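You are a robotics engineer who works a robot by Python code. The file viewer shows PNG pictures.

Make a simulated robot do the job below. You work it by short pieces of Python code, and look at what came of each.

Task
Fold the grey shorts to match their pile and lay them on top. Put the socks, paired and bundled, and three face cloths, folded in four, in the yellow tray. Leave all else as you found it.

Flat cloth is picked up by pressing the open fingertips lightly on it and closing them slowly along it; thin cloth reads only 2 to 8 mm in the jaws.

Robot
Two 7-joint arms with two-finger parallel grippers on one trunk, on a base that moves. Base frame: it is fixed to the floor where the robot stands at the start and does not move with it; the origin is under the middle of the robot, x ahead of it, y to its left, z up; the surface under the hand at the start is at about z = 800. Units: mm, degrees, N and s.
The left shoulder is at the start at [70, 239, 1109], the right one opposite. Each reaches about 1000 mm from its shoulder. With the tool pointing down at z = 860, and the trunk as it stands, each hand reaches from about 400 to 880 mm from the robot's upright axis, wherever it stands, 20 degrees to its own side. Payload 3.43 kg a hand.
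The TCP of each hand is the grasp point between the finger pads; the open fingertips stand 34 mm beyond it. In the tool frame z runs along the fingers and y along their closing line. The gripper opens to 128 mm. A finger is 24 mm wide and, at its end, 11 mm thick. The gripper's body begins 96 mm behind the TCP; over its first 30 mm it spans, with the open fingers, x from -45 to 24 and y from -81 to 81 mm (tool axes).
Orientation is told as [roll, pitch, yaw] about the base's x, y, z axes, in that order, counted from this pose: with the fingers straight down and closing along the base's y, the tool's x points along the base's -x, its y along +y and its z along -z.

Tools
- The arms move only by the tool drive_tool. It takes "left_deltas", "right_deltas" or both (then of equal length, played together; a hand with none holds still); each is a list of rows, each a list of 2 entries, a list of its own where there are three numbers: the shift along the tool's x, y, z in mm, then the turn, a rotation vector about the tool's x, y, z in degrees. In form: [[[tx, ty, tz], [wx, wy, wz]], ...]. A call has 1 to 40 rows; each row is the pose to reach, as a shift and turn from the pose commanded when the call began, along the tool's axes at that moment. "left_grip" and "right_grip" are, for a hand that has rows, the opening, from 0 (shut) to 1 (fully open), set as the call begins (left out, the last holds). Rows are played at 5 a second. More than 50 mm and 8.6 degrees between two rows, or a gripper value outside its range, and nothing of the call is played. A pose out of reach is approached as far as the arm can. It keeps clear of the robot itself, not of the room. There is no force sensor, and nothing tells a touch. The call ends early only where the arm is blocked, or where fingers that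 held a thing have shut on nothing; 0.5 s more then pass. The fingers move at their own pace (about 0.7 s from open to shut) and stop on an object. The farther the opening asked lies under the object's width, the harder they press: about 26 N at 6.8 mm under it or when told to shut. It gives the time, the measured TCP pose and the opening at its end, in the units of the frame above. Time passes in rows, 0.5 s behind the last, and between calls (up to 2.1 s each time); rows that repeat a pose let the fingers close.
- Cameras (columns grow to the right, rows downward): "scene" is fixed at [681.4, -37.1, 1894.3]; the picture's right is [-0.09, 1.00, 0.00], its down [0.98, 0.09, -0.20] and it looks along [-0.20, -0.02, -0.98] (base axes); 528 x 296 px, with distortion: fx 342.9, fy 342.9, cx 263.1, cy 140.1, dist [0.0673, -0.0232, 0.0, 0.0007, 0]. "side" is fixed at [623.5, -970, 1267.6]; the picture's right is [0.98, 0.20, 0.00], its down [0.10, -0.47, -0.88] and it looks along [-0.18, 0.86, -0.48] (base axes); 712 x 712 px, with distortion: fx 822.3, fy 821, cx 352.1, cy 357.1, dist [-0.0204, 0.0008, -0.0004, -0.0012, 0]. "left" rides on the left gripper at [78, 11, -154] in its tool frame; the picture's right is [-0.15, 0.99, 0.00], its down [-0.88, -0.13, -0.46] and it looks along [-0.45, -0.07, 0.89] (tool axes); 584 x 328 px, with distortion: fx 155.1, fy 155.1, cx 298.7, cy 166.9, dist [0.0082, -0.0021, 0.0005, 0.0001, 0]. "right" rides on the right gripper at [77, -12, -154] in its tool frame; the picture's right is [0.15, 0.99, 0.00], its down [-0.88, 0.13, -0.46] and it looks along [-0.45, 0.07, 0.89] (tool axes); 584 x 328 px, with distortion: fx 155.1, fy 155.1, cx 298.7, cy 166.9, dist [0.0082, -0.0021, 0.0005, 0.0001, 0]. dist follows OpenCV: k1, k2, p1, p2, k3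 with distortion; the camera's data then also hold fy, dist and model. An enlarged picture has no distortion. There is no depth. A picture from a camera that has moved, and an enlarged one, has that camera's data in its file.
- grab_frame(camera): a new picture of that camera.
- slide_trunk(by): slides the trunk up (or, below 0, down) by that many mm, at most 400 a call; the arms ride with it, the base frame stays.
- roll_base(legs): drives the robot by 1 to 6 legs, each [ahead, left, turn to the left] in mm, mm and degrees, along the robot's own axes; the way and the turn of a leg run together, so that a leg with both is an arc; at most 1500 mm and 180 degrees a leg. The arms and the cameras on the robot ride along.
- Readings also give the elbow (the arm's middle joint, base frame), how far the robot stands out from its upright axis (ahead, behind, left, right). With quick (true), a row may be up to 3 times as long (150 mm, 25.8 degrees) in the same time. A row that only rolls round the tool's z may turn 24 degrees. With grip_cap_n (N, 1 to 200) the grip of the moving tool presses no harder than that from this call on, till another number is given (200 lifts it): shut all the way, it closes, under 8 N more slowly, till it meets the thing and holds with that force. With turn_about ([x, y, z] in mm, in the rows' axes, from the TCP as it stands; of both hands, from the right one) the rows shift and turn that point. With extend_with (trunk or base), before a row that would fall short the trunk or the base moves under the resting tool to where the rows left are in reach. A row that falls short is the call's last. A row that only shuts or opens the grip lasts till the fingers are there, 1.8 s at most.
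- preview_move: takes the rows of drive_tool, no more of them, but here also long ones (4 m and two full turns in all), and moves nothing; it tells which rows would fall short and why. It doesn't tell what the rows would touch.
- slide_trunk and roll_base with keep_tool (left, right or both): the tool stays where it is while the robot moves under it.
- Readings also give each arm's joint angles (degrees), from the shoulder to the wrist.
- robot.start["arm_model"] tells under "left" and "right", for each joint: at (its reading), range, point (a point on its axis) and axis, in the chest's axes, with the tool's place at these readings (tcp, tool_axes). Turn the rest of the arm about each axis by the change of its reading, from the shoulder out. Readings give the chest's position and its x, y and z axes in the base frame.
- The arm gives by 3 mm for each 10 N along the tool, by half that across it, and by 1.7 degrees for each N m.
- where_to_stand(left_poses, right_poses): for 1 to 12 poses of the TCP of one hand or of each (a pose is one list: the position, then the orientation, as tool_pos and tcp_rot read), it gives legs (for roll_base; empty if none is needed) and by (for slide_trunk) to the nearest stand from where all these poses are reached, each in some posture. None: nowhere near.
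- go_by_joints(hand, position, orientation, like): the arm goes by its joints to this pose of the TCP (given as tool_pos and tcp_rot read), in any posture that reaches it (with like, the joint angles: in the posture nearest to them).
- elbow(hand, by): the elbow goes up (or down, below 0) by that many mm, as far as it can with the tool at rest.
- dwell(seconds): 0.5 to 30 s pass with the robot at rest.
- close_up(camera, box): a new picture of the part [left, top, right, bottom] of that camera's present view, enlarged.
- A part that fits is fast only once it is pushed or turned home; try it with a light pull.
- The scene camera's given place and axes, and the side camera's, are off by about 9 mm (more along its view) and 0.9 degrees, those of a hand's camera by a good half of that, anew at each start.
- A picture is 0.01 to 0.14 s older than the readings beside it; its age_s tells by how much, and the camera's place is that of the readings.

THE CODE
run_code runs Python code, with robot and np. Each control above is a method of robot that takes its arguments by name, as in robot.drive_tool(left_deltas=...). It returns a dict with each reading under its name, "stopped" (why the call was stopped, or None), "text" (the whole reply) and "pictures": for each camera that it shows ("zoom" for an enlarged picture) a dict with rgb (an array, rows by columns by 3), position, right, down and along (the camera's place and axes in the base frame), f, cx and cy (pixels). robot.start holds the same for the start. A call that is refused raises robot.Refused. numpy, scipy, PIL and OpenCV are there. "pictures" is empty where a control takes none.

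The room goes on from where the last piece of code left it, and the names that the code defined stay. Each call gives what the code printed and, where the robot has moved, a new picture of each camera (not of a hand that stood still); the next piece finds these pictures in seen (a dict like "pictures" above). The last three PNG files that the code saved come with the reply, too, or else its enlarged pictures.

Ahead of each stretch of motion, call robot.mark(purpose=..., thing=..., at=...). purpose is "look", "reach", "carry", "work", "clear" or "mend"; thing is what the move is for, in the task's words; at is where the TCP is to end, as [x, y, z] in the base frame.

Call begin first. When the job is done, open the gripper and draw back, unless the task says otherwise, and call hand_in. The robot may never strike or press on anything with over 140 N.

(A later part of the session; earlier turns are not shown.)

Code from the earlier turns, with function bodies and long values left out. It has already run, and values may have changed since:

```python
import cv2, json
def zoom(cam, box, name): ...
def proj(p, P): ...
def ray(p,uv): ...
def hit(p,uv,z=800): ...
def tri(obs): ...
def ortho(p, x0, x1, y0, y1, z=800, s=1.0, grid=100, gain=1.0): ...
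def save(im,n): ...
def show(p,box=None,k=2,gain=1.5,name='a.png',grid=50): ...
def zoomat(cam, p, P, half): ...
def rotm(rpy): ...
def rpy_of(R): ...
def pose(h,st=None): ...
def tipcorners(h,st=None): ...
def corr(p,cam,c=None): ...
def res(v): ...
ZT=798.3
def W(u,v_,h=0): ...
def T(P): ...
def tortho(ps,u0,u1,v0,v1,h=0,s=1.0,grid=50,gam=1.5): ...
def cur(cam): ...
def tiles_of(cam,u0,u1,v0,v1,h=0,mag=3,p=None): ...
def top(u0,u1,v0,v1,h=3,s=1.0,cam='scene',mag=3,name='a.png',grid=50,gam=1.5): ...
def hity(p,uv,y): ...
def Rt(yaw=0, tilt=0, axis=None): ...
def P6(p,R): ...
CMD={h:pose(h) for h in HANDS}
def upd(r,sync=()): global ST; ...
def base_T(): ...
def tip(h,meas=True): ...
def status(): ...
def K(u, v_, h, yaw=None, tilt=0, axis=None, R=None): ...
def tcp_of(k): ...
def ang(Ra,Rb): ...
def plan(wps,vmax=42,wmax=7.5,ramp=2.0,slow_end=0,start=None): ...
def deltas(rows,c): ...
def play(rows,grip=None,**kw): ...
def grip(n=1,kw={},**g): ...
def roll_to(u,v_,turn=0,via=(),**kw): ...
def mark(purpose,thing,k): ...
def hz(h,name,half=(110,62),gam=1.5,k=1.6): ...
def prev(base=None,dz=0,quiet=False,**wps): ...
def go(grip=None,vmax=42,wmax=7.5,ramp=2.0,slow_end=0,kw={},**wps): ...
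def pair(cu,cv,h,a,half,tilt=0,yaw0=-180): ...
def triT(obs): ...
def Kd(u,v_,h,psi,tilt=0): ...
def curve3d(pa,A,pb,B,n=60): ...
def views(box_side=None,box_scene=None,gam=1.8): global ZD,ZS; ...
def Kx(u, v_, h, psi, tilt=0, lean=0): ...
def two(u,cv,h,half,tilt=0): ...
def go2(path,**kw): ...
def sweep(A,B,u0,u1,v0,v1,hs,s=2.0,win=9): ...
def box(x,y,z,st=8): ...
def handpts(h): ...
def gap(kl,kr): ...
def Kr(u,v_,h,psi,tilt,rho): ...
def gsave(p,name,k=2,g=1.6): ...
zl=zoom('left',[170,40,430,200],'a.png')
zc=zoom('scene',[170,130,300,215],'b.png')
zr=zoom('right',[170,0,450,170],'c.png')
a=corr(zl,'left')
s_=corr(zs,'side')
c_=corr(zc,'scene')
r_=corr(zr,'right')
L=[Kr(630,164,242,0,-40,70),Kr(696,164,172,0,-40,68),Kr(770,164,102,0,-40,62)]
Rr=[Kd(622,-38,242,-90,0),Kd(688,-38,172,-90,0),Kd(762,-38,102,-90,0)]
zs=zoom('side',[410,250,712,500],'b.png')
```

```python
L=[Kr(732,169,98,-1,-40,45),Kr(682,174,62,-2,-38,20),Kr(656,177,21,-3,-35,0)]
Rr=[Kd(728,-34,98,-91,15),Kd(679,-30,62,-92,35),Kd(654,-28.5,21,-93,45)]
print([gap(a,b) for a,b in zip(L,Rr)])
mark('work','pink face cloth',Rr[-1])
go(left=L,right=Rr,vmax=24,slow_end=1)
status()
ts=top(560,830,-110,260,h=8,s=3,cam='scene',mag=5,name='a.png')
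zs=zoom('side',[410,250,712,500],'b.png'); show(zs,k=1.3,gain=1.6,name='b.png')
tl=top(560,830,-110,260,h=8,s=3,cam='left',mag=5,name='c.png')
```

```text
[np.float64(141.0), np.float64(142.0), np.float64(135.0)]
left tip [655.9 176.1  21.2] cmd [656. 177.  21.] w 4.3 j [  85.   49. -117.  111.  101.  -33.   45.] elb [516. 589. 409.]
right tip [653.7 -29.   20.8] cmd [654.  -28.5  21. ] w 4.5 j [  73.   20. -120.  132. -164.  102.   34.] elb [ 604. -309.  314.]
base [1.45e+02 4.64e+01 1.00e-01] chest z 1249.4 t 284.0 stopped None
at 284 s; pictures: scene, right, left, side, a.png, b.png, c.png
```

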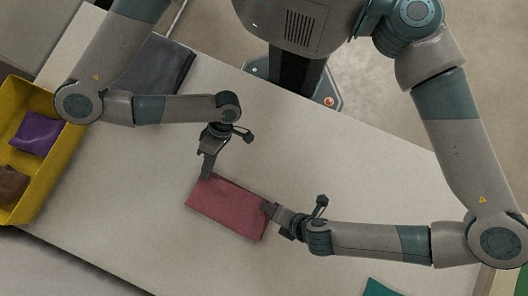

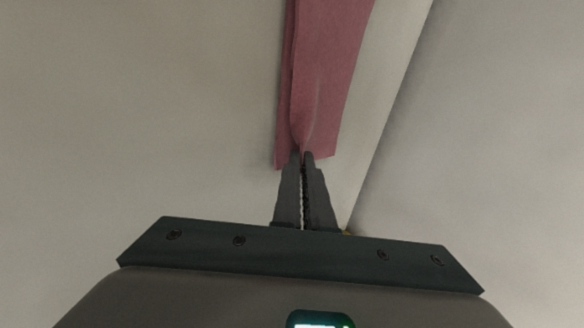

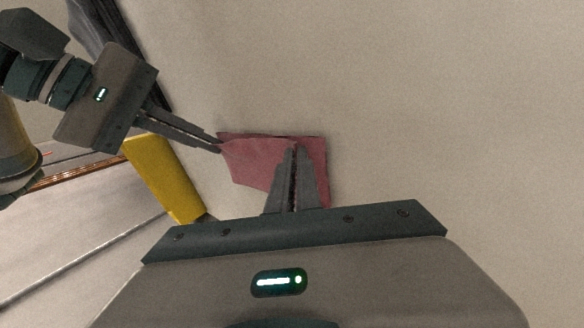

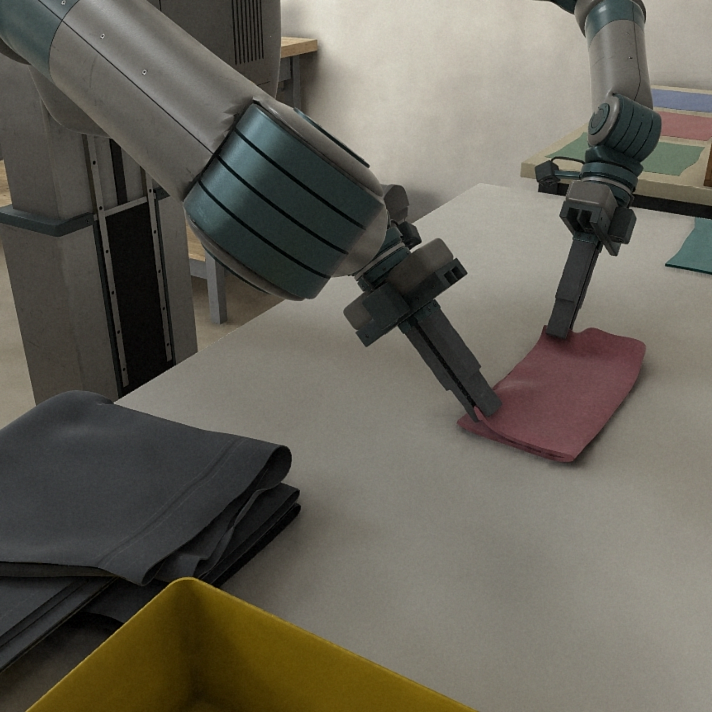

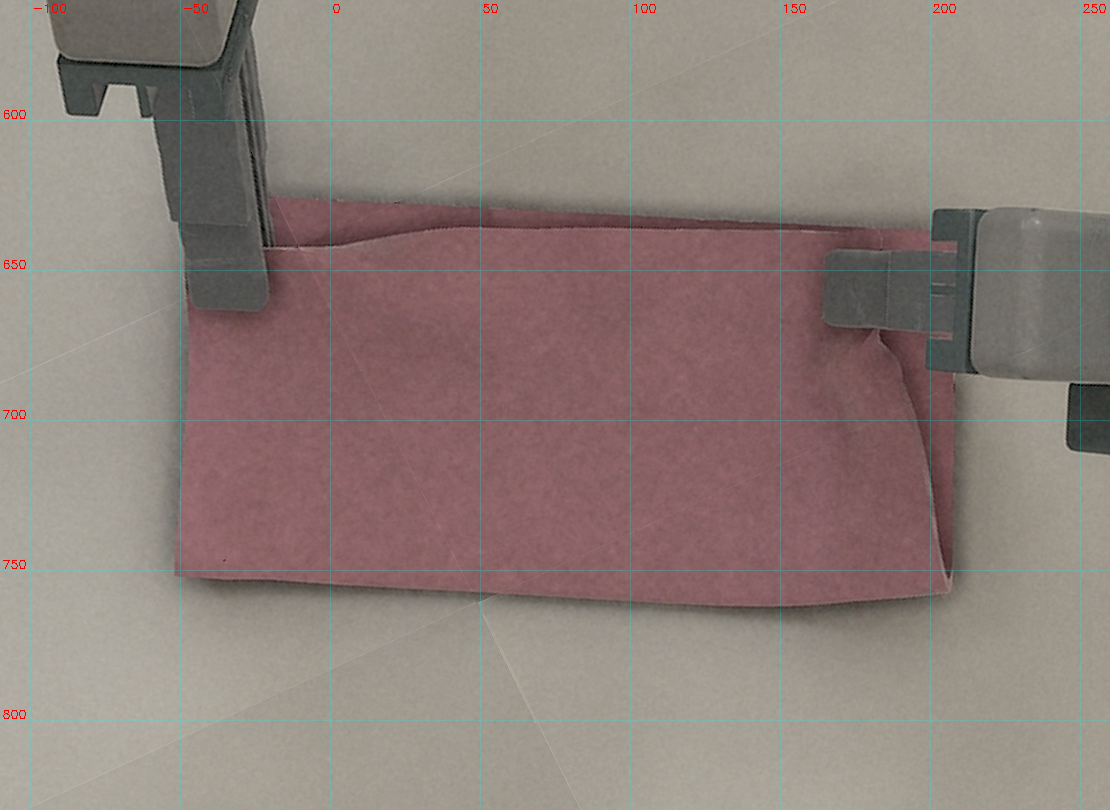

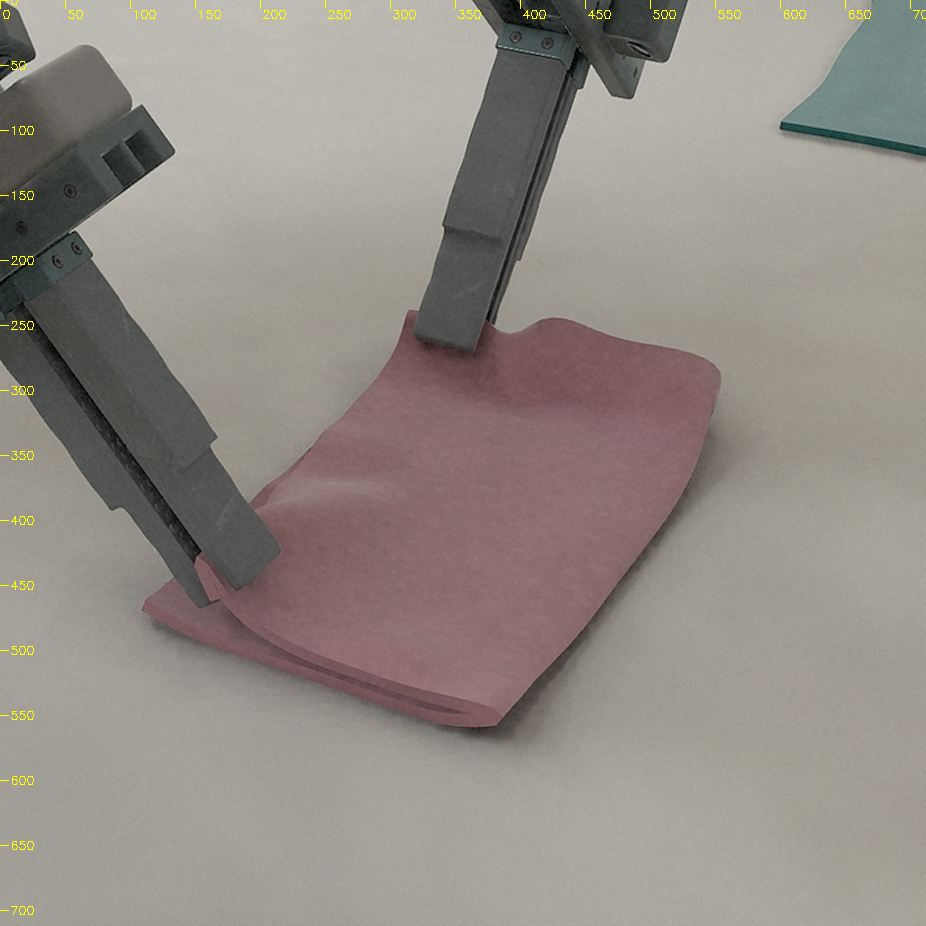

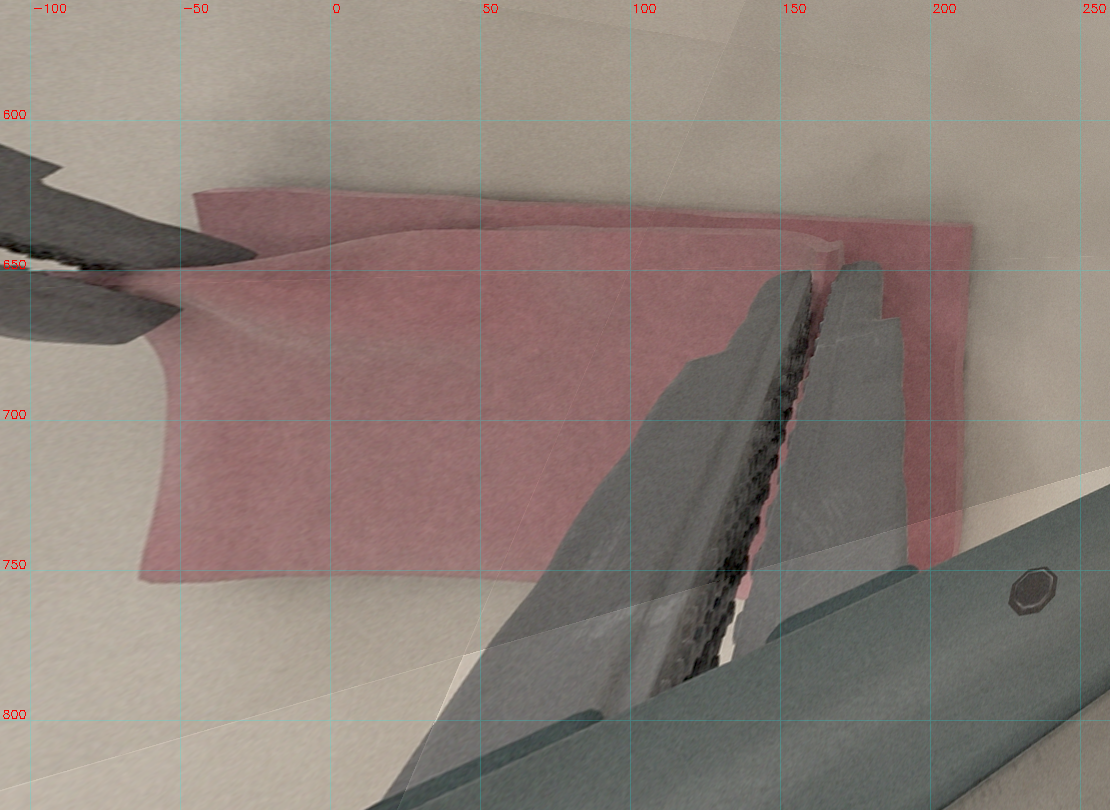

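```python
go(left=[Kr(654,178,21,-3,-35,0)],right=[Kd(650,-28,21,-93,44.5)],vmax=10) if False else None
L=[Kr(653,181,23,-3,-33,0),Kr(652,215,27,-3,-24,0),Kd(675,212,62,-3,-12),Kd(697,190,70,-3,-7)]
Rr=[Kd(647,-28,24,-93,43),Kd(613,-26,28,-93,32),Kd(614,-34,70,-96,14),Kd(615,-110,140,-110,4)]
mark('clear','pink face cloth',L[-1])
go(left=L,right=Rr,grip={'left':22,'right':22},vmax=22,ramp=3.0,slow_end=1)
status()
ts=top(560,830,-110,260,h=8,s=3,cam='scene',mag=5,name='a.png')
zs=zoom('side',[410,250,712,500],'b.png'); show(zs,k=1.3,gain=1.6,name='b.png')
tl=top(560,830,-110,260,h=8,s=3,cam='left',mag=5,name='c.png')
```

```text
left tip [696.8 189.1  70.5] cmd [697. 190.  70.] w 22.3 j [ 101.   33. -123.  110.   92.  -54.   70.] elb [584. 498. 504.]
right tip [ 614.2 -110.2  140.1] cmd [ 615. -110.  140.] w 22.5 j [ 87.  40. -94. 130. -99.  89.  21.] elb [ 564. -440.  431.]
base [1.45e+02 4.64e+01 1.00e-01] chest z 1249.9 t 287.8 stopped None
at 288 s; pictures: scene, right, left, side, a.png, b.png, c.png
```

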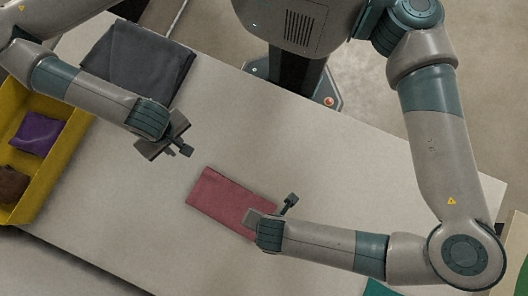

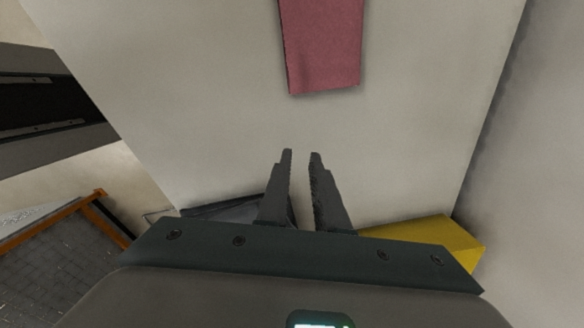

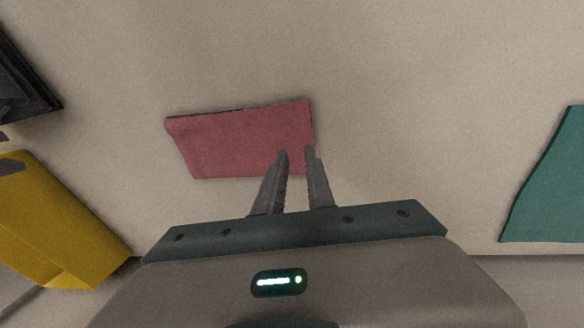

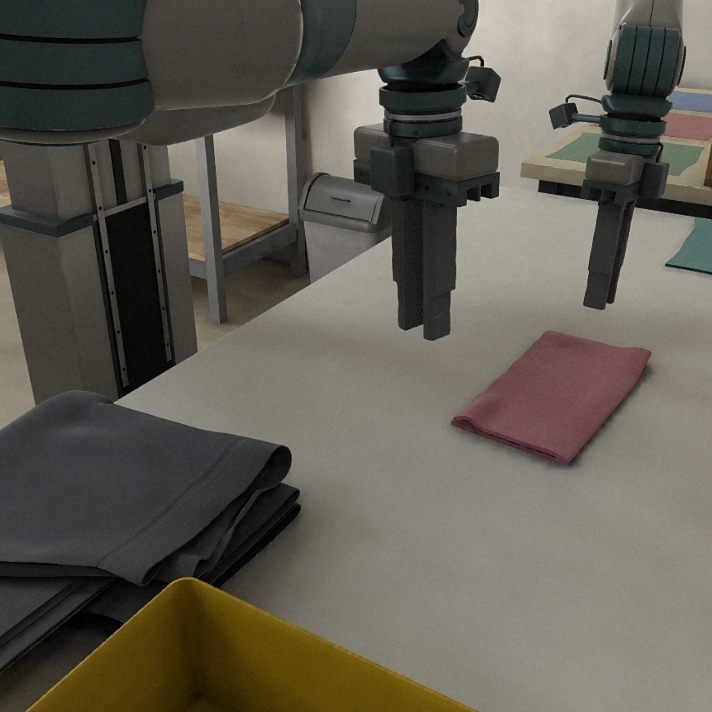

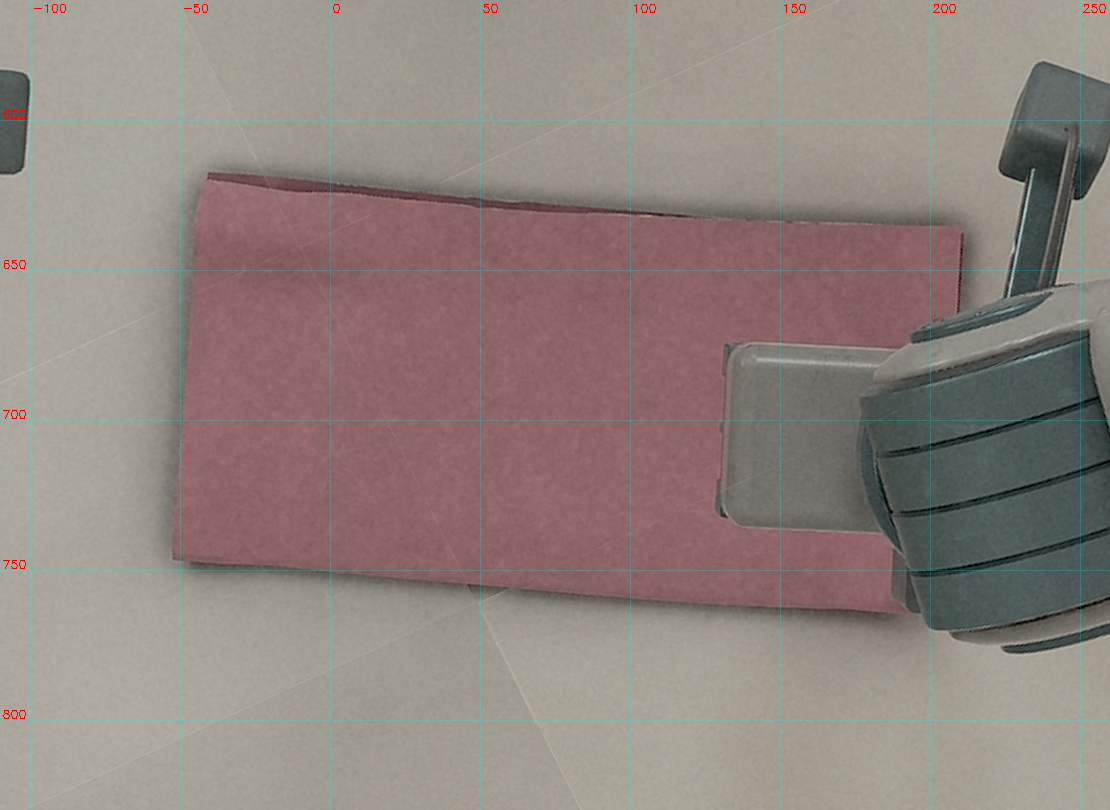

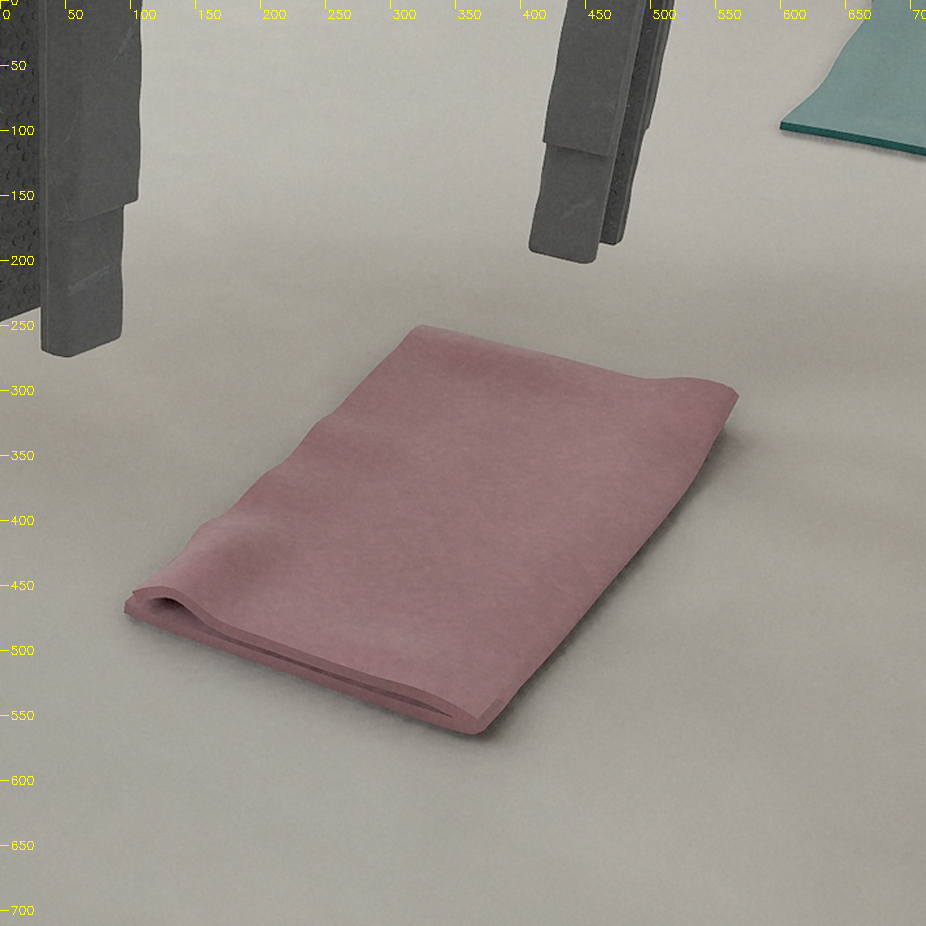

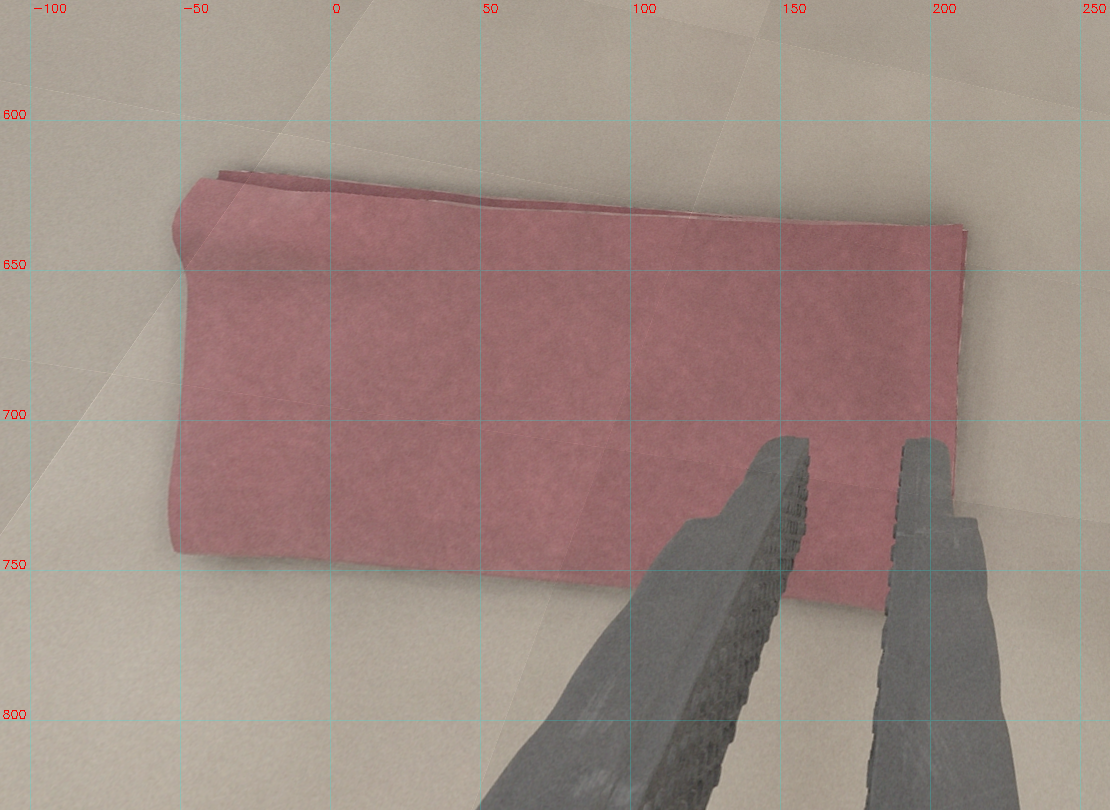

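```python
kr=Kd(590,-360,195,-150)
print([gap(k,kr) for k in (Kd(686,19,27,-4,45),Kd(683,-28,31,-4,33),Kd(683,-32,75,-4,14),Kd(688,40,66,-4,36))])
L=[Kd(698,189,45,-3,-7),Kd(699,188,20,-3,-7),Kd(699,188,3,-3,-7)]
Rr=[Kd(606,-200,165,-124),Kd(597,-290,185,-139),kr]
mark('reach','pink face cloth',L[-1])
go(left=L,right=Rr,grip={'left':50},vmax=40,slow_end=1)
hz('left','a.png')
grip(5,left=0,kw={'grip_cap_n':22})
status()
hz('left','b.png')
ts=top(560,830,-110,260,h=8,s=3,cam='scene',mag=5,name='c.png')
```

```text
[np.float64(75.0), np.float64(71.0), np.float64(106.0), np.float64(97.0)]
left tip [699.4 185.6   7.8] cmd [699. 188.   3.] w 13.0 j [  94.   31. -125.  106.   86.  -51.   71.] elb [595. 486. 460.]
right tip [ 589.5 -360.6  194.8] cmd [ 590. -360.  195.] w 22.5 j [ 91.  76. -88. 127. -89.  92.  21.] elb [ 350. -601.  456.]
base [1.45e+02 4.64e+01 1.00e-01] chest z 1251.2 t 293.1 stopped None
at 293 s; pictures: scene, right, left, side, a.png, b.png, c.png
```

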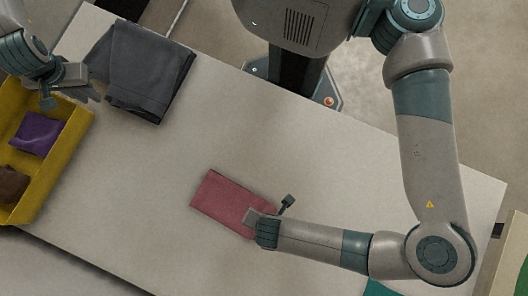

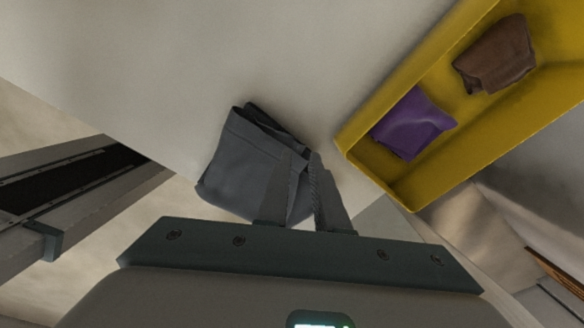

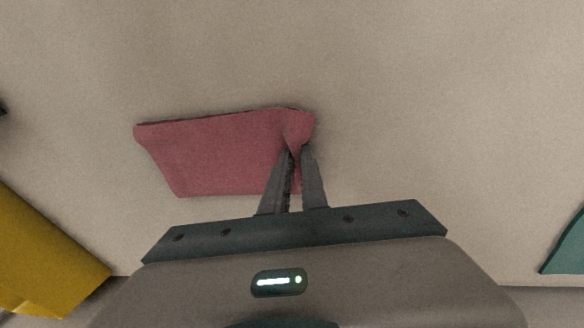

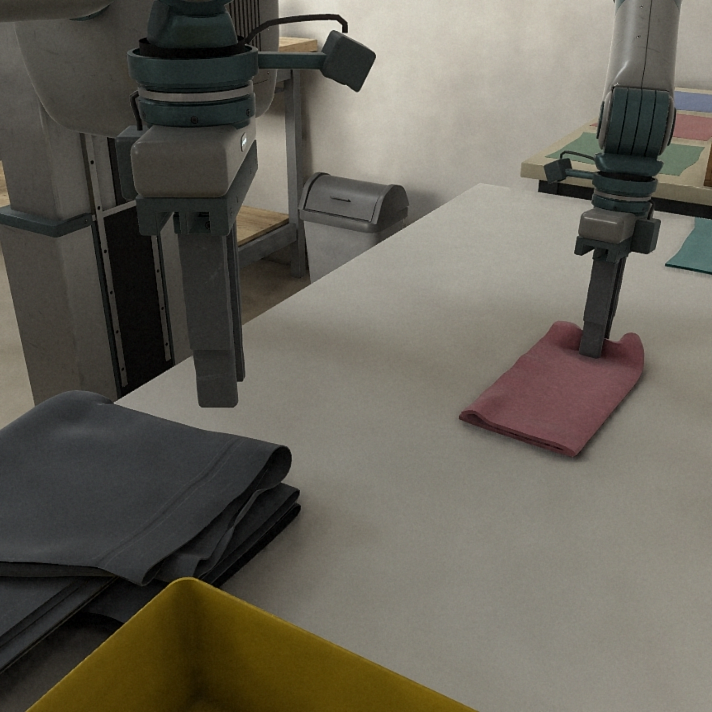

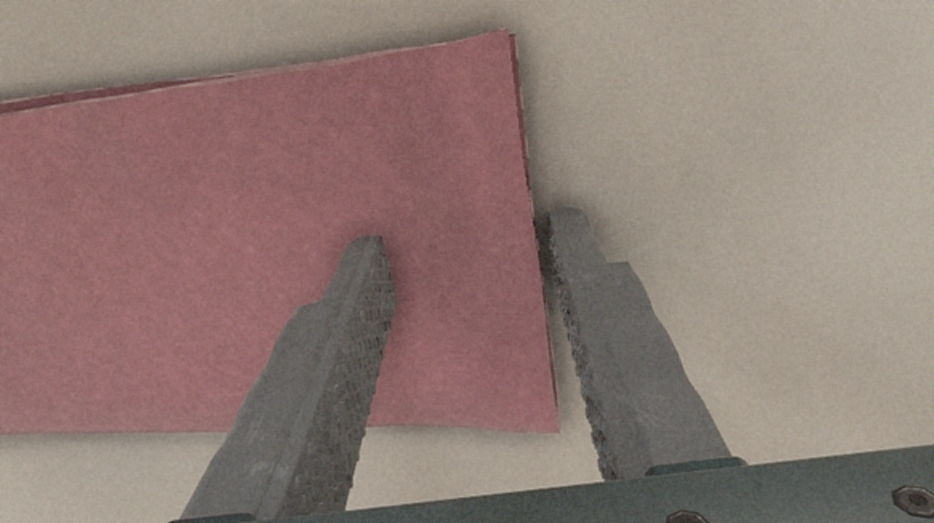

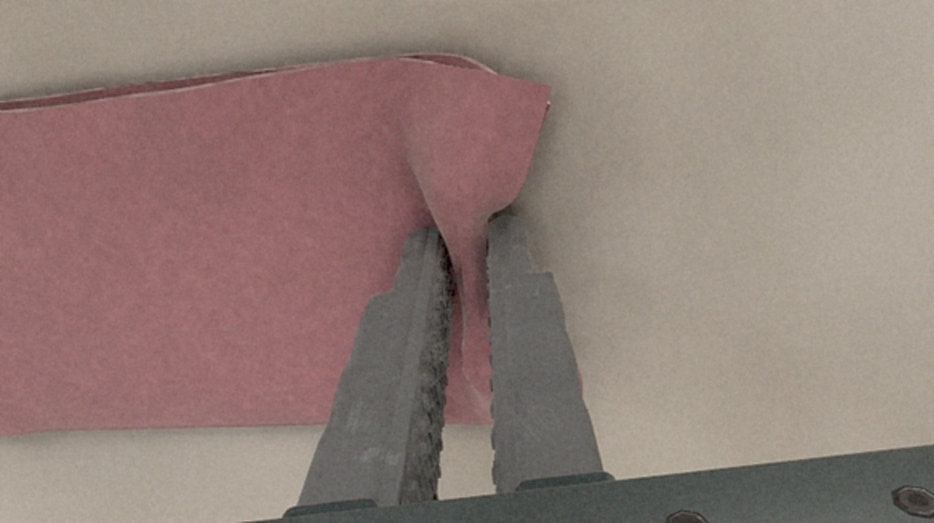

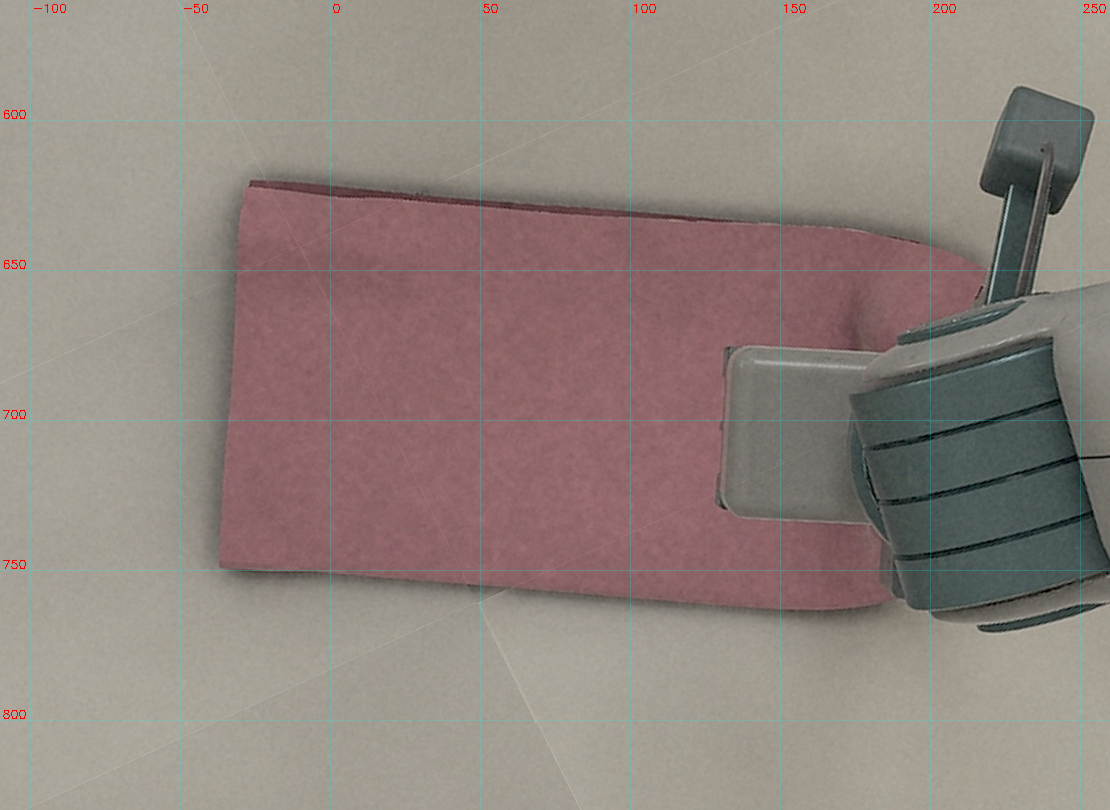

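```python
R0=-32
ua=lambda v:685+(v-R0)*0.066
L=[Kd(ua(R0+d),R0+d,h,-4,t) for d,h,t in[(206,40,-2),(146,96,15),(109,99,22),(60,66,36),(38,28,45)]]
mark('work','pink face cloth',L[-1])
go(left=L,vmax=26,slow_end=1)
status()
ts=top(580,800,-100,180,h=12,s=3.5,cam='scene',mag=5,name='a.png')
zs=zoom('side',[420,310,660,500],'b.png'); show(zs,k=1.3,gain=1.6,name='b.png')
tl=top(580,800,-100,180,h=12,s=3.5,cam='left',mag=5,name='c.png')
```

```text
Traceback (most recent call last):
  File "code106", line 3, in <module>
    L=[Kd(ua(R0+d),R0+d,h,-4,t) for d,h,t in[(206,40,-2),(146,96,15),(109,99,22),(60,66,36),(38,28,45)]]
       ~~^^^^^^^^^^^^^^^^^^^^^^
  File "code45", line 3, in Kd
    a=np.radians(psi); return K(u,v_,h,psi,tilt,U*np.cos(a)+V*np.sin(a))
                              ~^^^^^^^^^^^^^^^^^^^^^^^^^^^^^^^^^^^^^^^^^
  File "code11", line 20, in K
    return (np.array([u,v_,h],float), R if R is not None else Rt(yaw,tilt,axis))
                                                              ~~^^^^^^^^^^^^^^^
  File "code10", line 9, in Rt
    R=Rot.from_euler('z',yaw+TH,degrees=True).as_matrix()@R0
      ~~~~~~~~~~~~~~~~~~~~~~~~~~~~~~~~~~~~~~~~~~~~~~~~~~~^~~
ValueError: matmul: Input operand 1 does not have enough dimensions (has 0, gufunc core with signature (n?,k),(k,m?)->(n?,m?) requires 1)
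at 293 s; pictures: none, as the robot has not moved
```

```python
R0=np.diag([-1.,1.,-1.])
import types,builtins
g=globals(); mine={'L','Rr','a','s_','c_','r_','p','c','Q','Hm','hs','col','box','gap','path','kf','ts','tl','tr','pl','ps','pr','zs','zl','zc','zr','t','f','u','k','R','HP','sweep','ua','kr','d','nm','uv','o','pts','bv','z2','z3','z4','z5','o1','o2','tl2'}
import dis
def gl(co):
    s={i.argval for i in dis.get_instructions(co) if i.opname=='LOAD_GLOBAL'}
    for c2 in co.co_consts:
        if isinstance(c2,types.CodeType): s|=gl(c2)
    return s
print({n:gl(v.__code__)&mine for n,v in list(g.items()) if isinstance(v,types.FunctionType) and gl(v.__code__)&mine})
pp,RR=tcp_of(Kd(699,188,3,-3,-7)); err=(np.abs(pp-CMD['left'][0]).max(),np.abs(RR-CMD['left'][1]).max()); print(err)
assert err[0]<0.1 and err[1]<1e-3
RE=-32
ua=lambda v:685+(v-RE)*0.066
L=[Kd(ua(RE+d),RE+d,h,-4,t) for d,h,t in[(206,40,-2),(146,96,15),(109,99,22),(60,66,36),(38,28,45)]]
mark('work','pink face cloth',L[-1])
go(left=L,vmax=26,slow_end=1)
status()
ts=top(580,800,-100,180,h=12,s=3.5,cam='scene',mag=5,name='a.png')
zs=zoom('side',[420,310,660,500],'b.png'); show(zs,k=1.3,gain=1.6,name='b.png')
tl=top(580,800,-100,180,h=12,s=3.5,cam='left',mag=5,name='c.png')
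```

```text
{'handpts': {'box'}, 'gap': {'HP'}}
(np.float64(0.0), np.float64(2.220446049250313e-16))
left tip [687.    5.   28.4] cmd [687.5   6.   28. ] w 8.1 j [  84.  -22. -125.   62.   93. -102.   80.] elb [598. 100. 393.]
right tip [ 589.9 -360.2  194.8] cmd [ 590. -360.  195.] w 22.5 j [ 93.  76. -91. 128. -88.  91.  22.] elb [ 351. -601.  459.]
base [1.45e+02 4.64e+01 1.00e-01] chest z 1249.6 t 296.6 stopped None
at 297 s; pictures: scene, left, side, a.png, b.png, c.png
```

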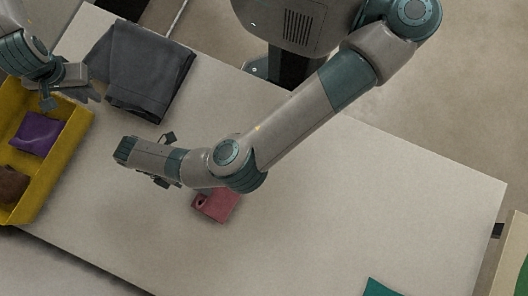

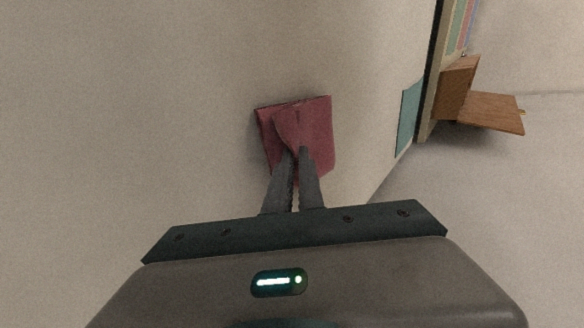

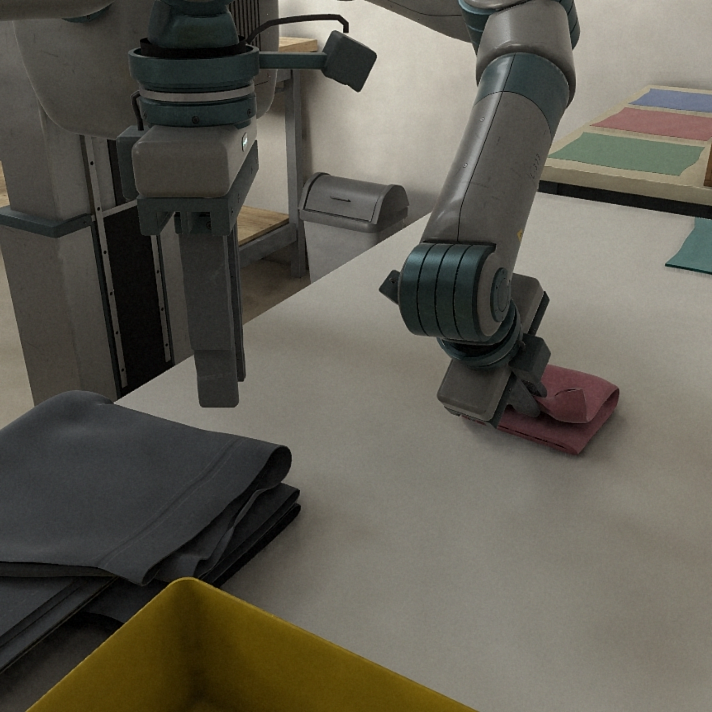

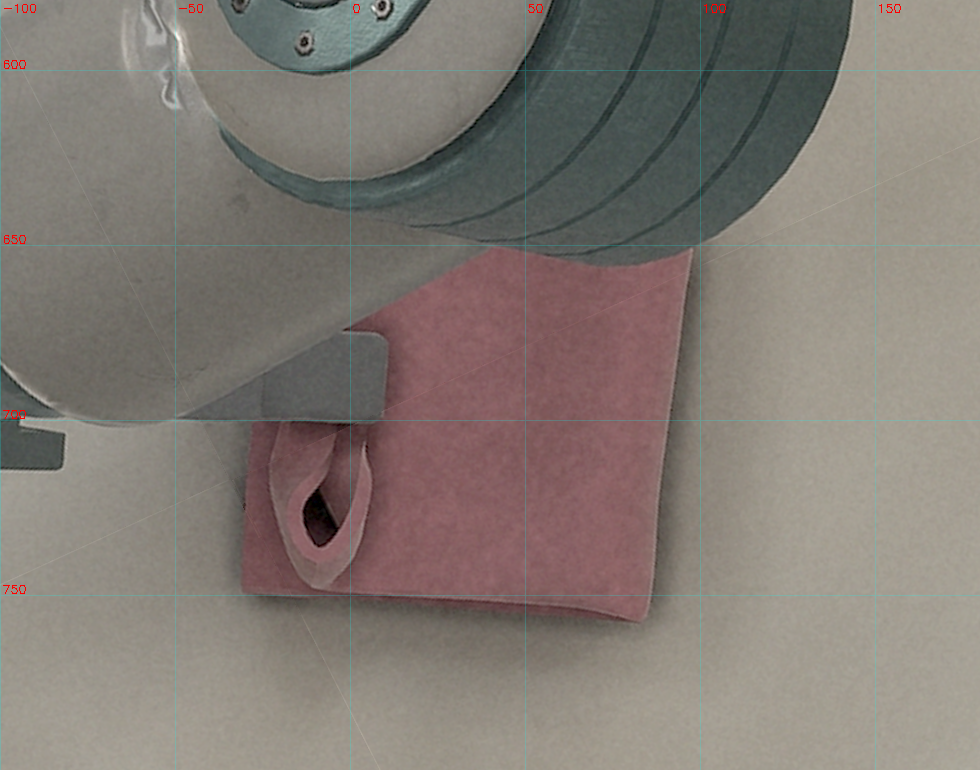

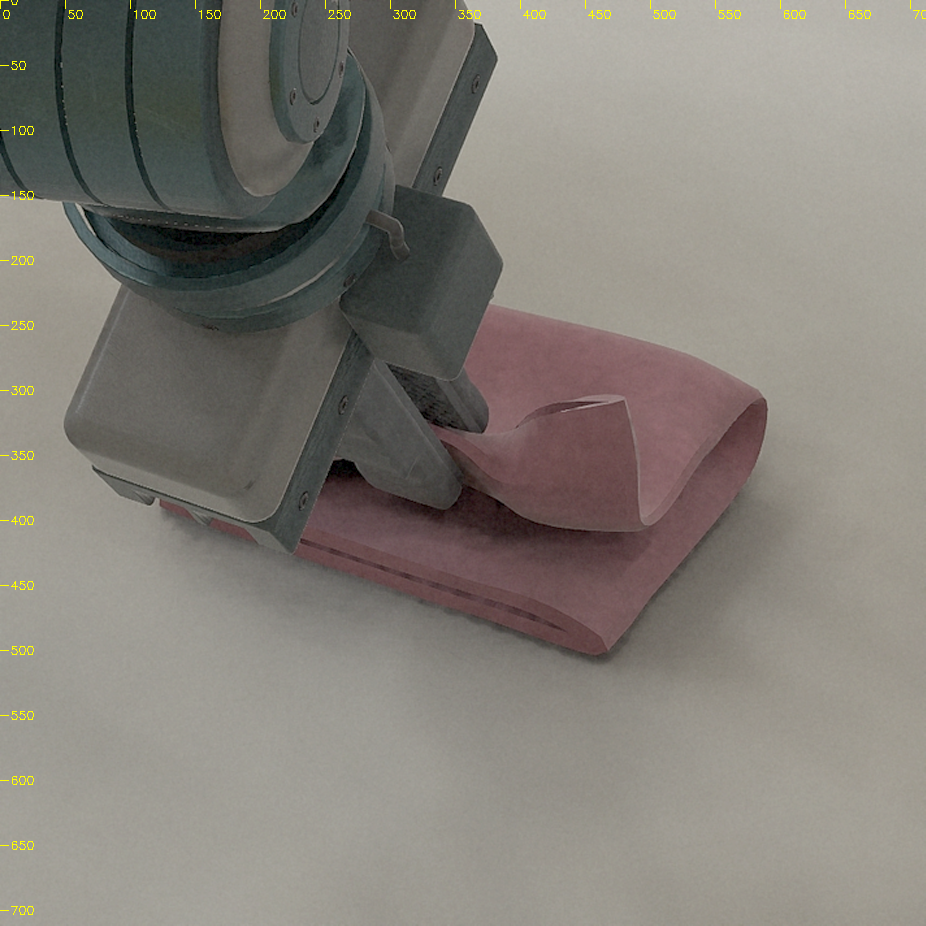

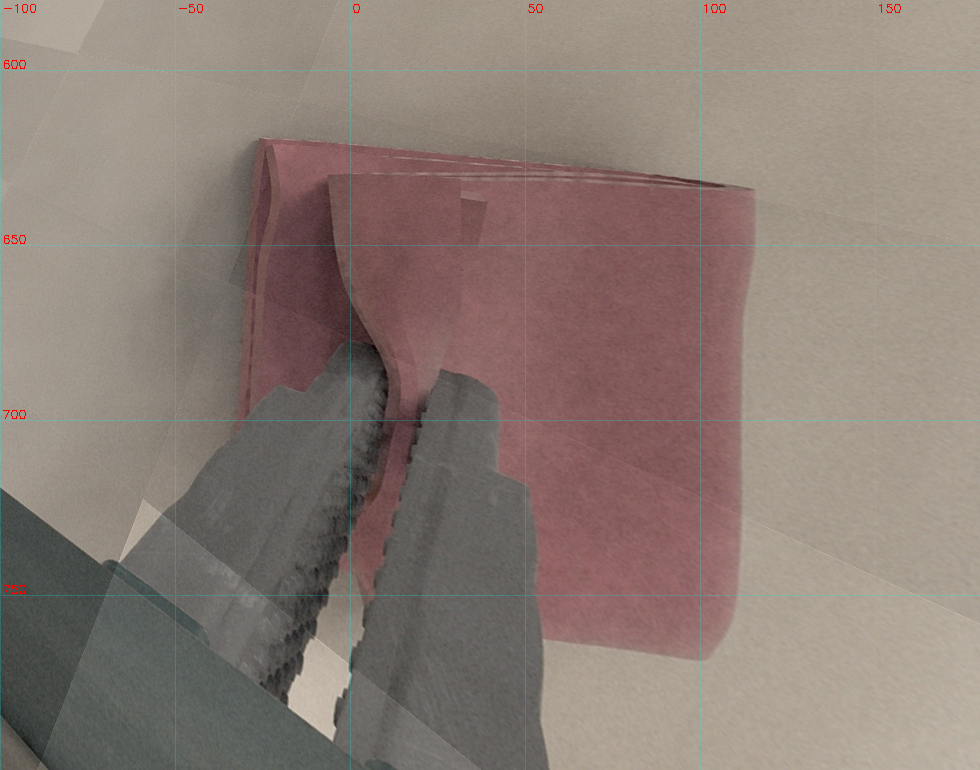

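```python
L=[Kd(ua(RE+33),RE+33,29,-4,43),Kd(ua(RE-6),RE-6,31,-4,31),Kd(ua(RE-8),RE-8,75,-4,14),Kd(690,60,150,-4,0),Kd(690,290,170,-20,0)]
mark('clear','pink face cloth',L[-1])
go(left=L[:3],grip={'left':26},vmax=20,ramp=3.0)
status()
ts=top(580,800,-100,180,h=14,s=3.5,cam='scene',mag=5,name='a.png')
zs=zoom('side',[420,310,660,500],'b.png'); show(zs,k=1.3,gain=1.6,name='b.png')
tl=top(580,800,-100,180,h=14,s=3.5,cam='left',mag=5,name='c.png')
```

```text
left tip [684.1 -40.   75.2] cmd [684.5 -40.   75. ] w 26.1 j [  92.   -5. -110.   85.   92.  -84.   85.] elb [638. 214. 453.]
right tip [ 589.9 -360.4  194.8] cmd [ 590. -360.  195.] w 22.5 j [ 93.  76. -91. 128. -88.  91.  21.] elb [ 350. -601.  458.]
base [1.45e+02 4.64e+01 1.00e-01] chest z 1248.6 t 299.7 stopped None
at 300 s; pictures: scene, left, side, a.png, b.png, c.png
```

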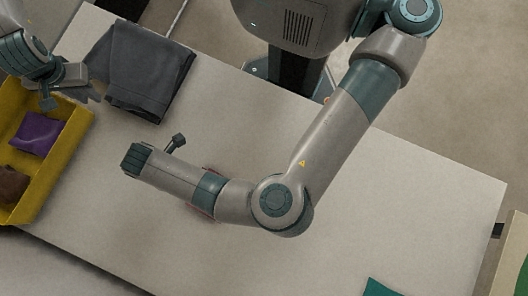

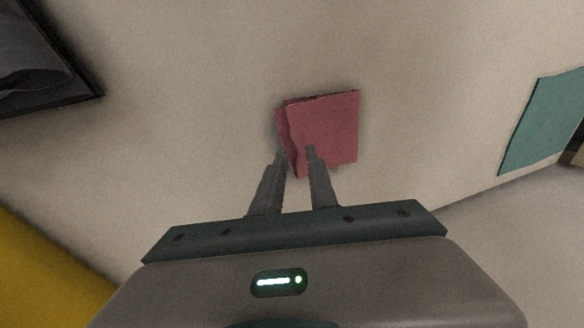

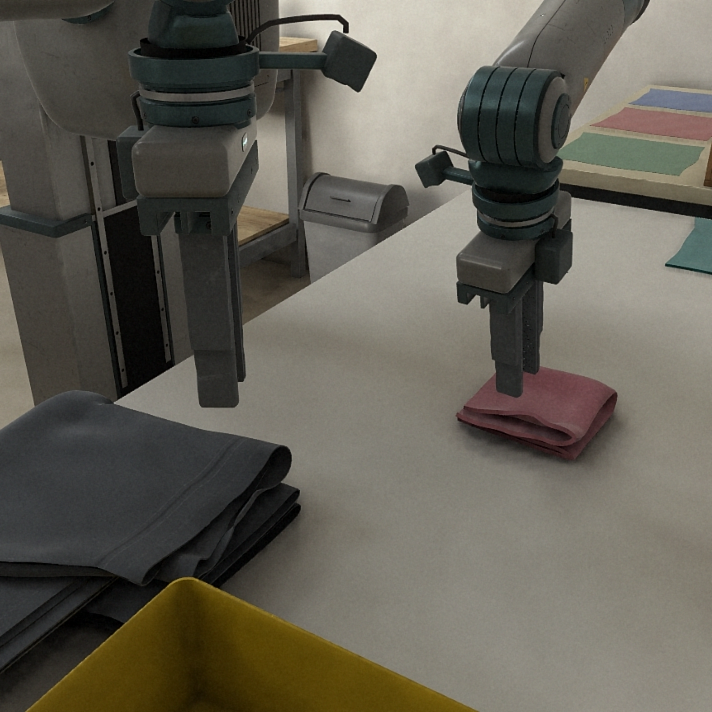

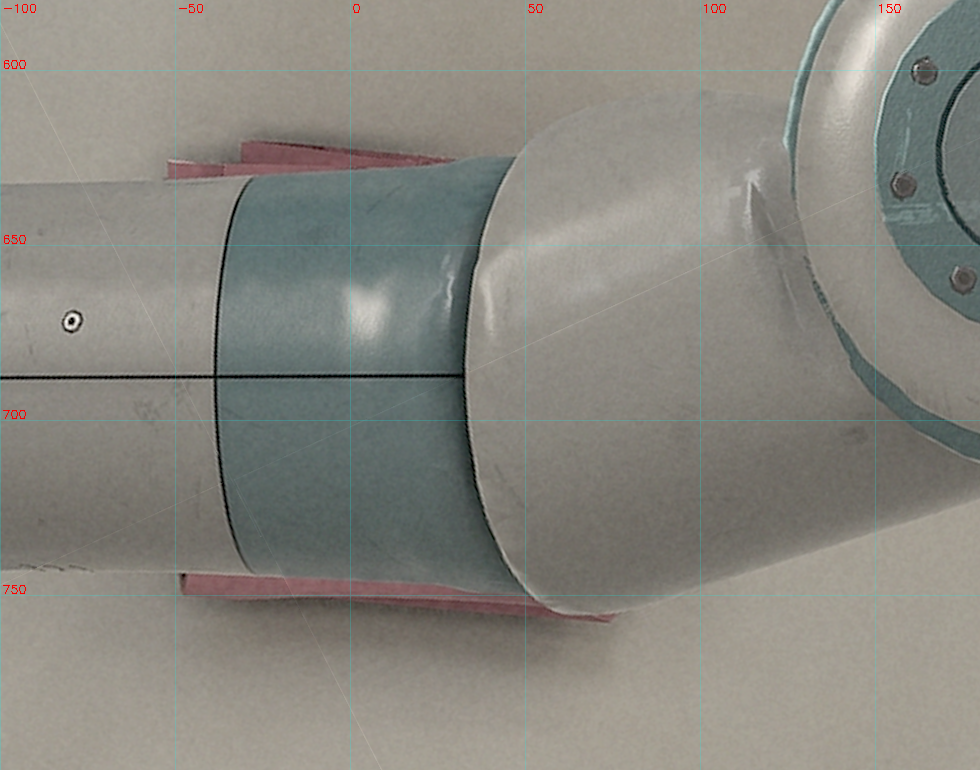

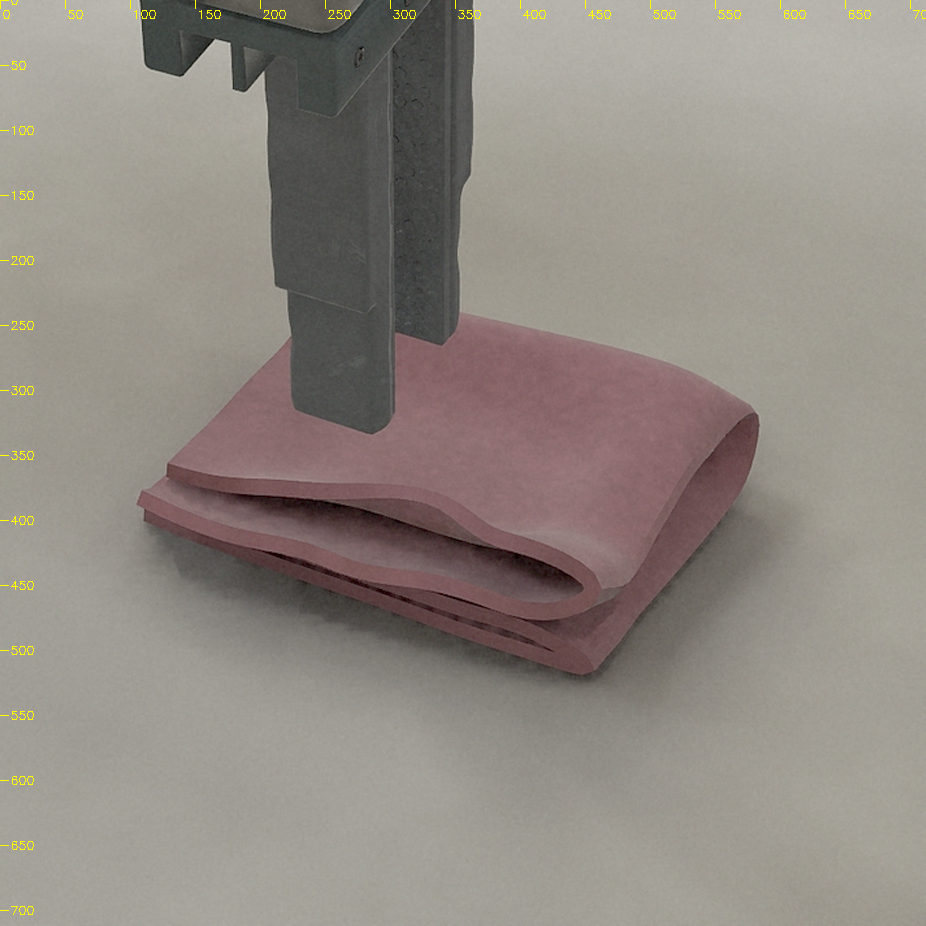

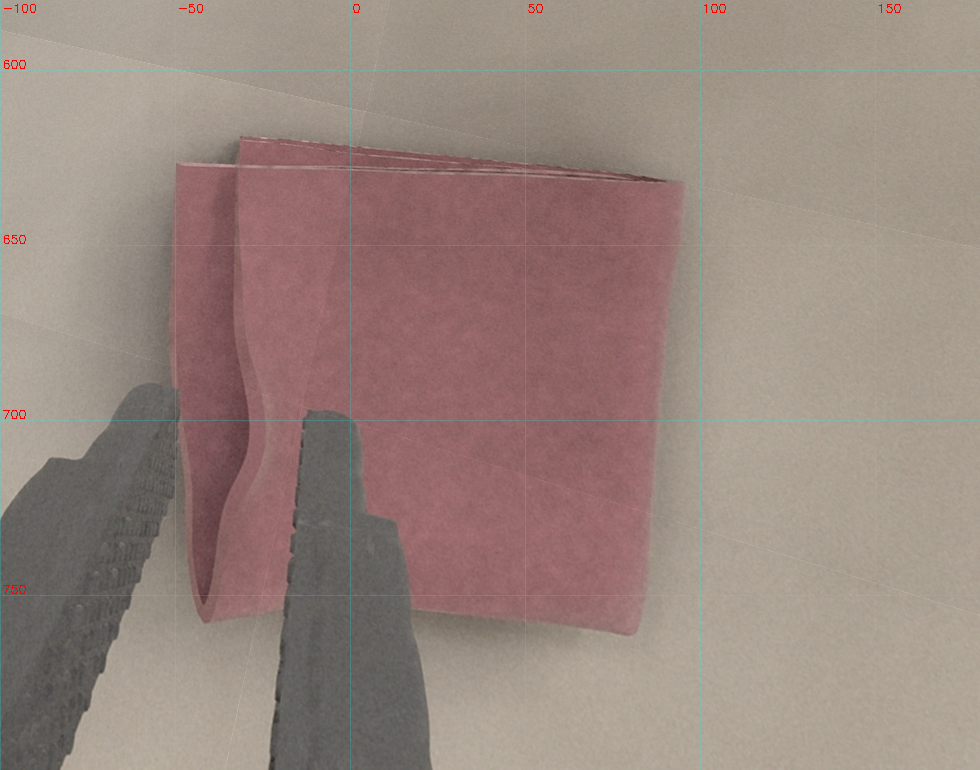

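```python
L=[Kd(686,30,125,-8,4),Kd(688,190,165,-30,0),Kd(685,320,170,-55,0),Kd(680,390,170,-70,0)]
Rr=[Kd(596,-340,193,-153),Kd(630,-210,170,-166,3),Kd(675,-30,110,-179,8),Kd(693,59,58,-184,10)]
print([gap(a,b) for a,b in zip(L,Rr)])
mark('reach','pink face cloth',Kd(693,61,6,-184,10))
go(left=L,right=Rr,grip={'right':52,'left':42},vmax=42,slow_end=1)
status()
tr=top(580,800,-100,180,h=20,s=3.5,cam='right',mag=5,name='a.png')
zs=zoom('side',[420,310,660,500],'b.png'); show(zs,k=1.3,gain=1.6,name='b.png')
```

```text
[np.float64(200.0), np.float64(220.0), np.float64(157.0), np.float64(140.0)]
left tip [679.8 389.  170.4] cmd [680. 390. 170.] w 42.1 j [ 102.   60. -107.  115.   92.  -81.  -16.] elb [455. 640. 492.]
right tip [693.   58.6  58.4] cmd [693.  59.  58.] w 51.4 j [  81.    9.  -97.   93. -100.   92.   90.] elb [ 637. -225.  380.]
base [1.45e+02 4.64e+01 1.00e-01] chest z 1249.0 t 304.4 stopped None
at 304 s; pictures: scene, right, left, side, a.png, b.png
```

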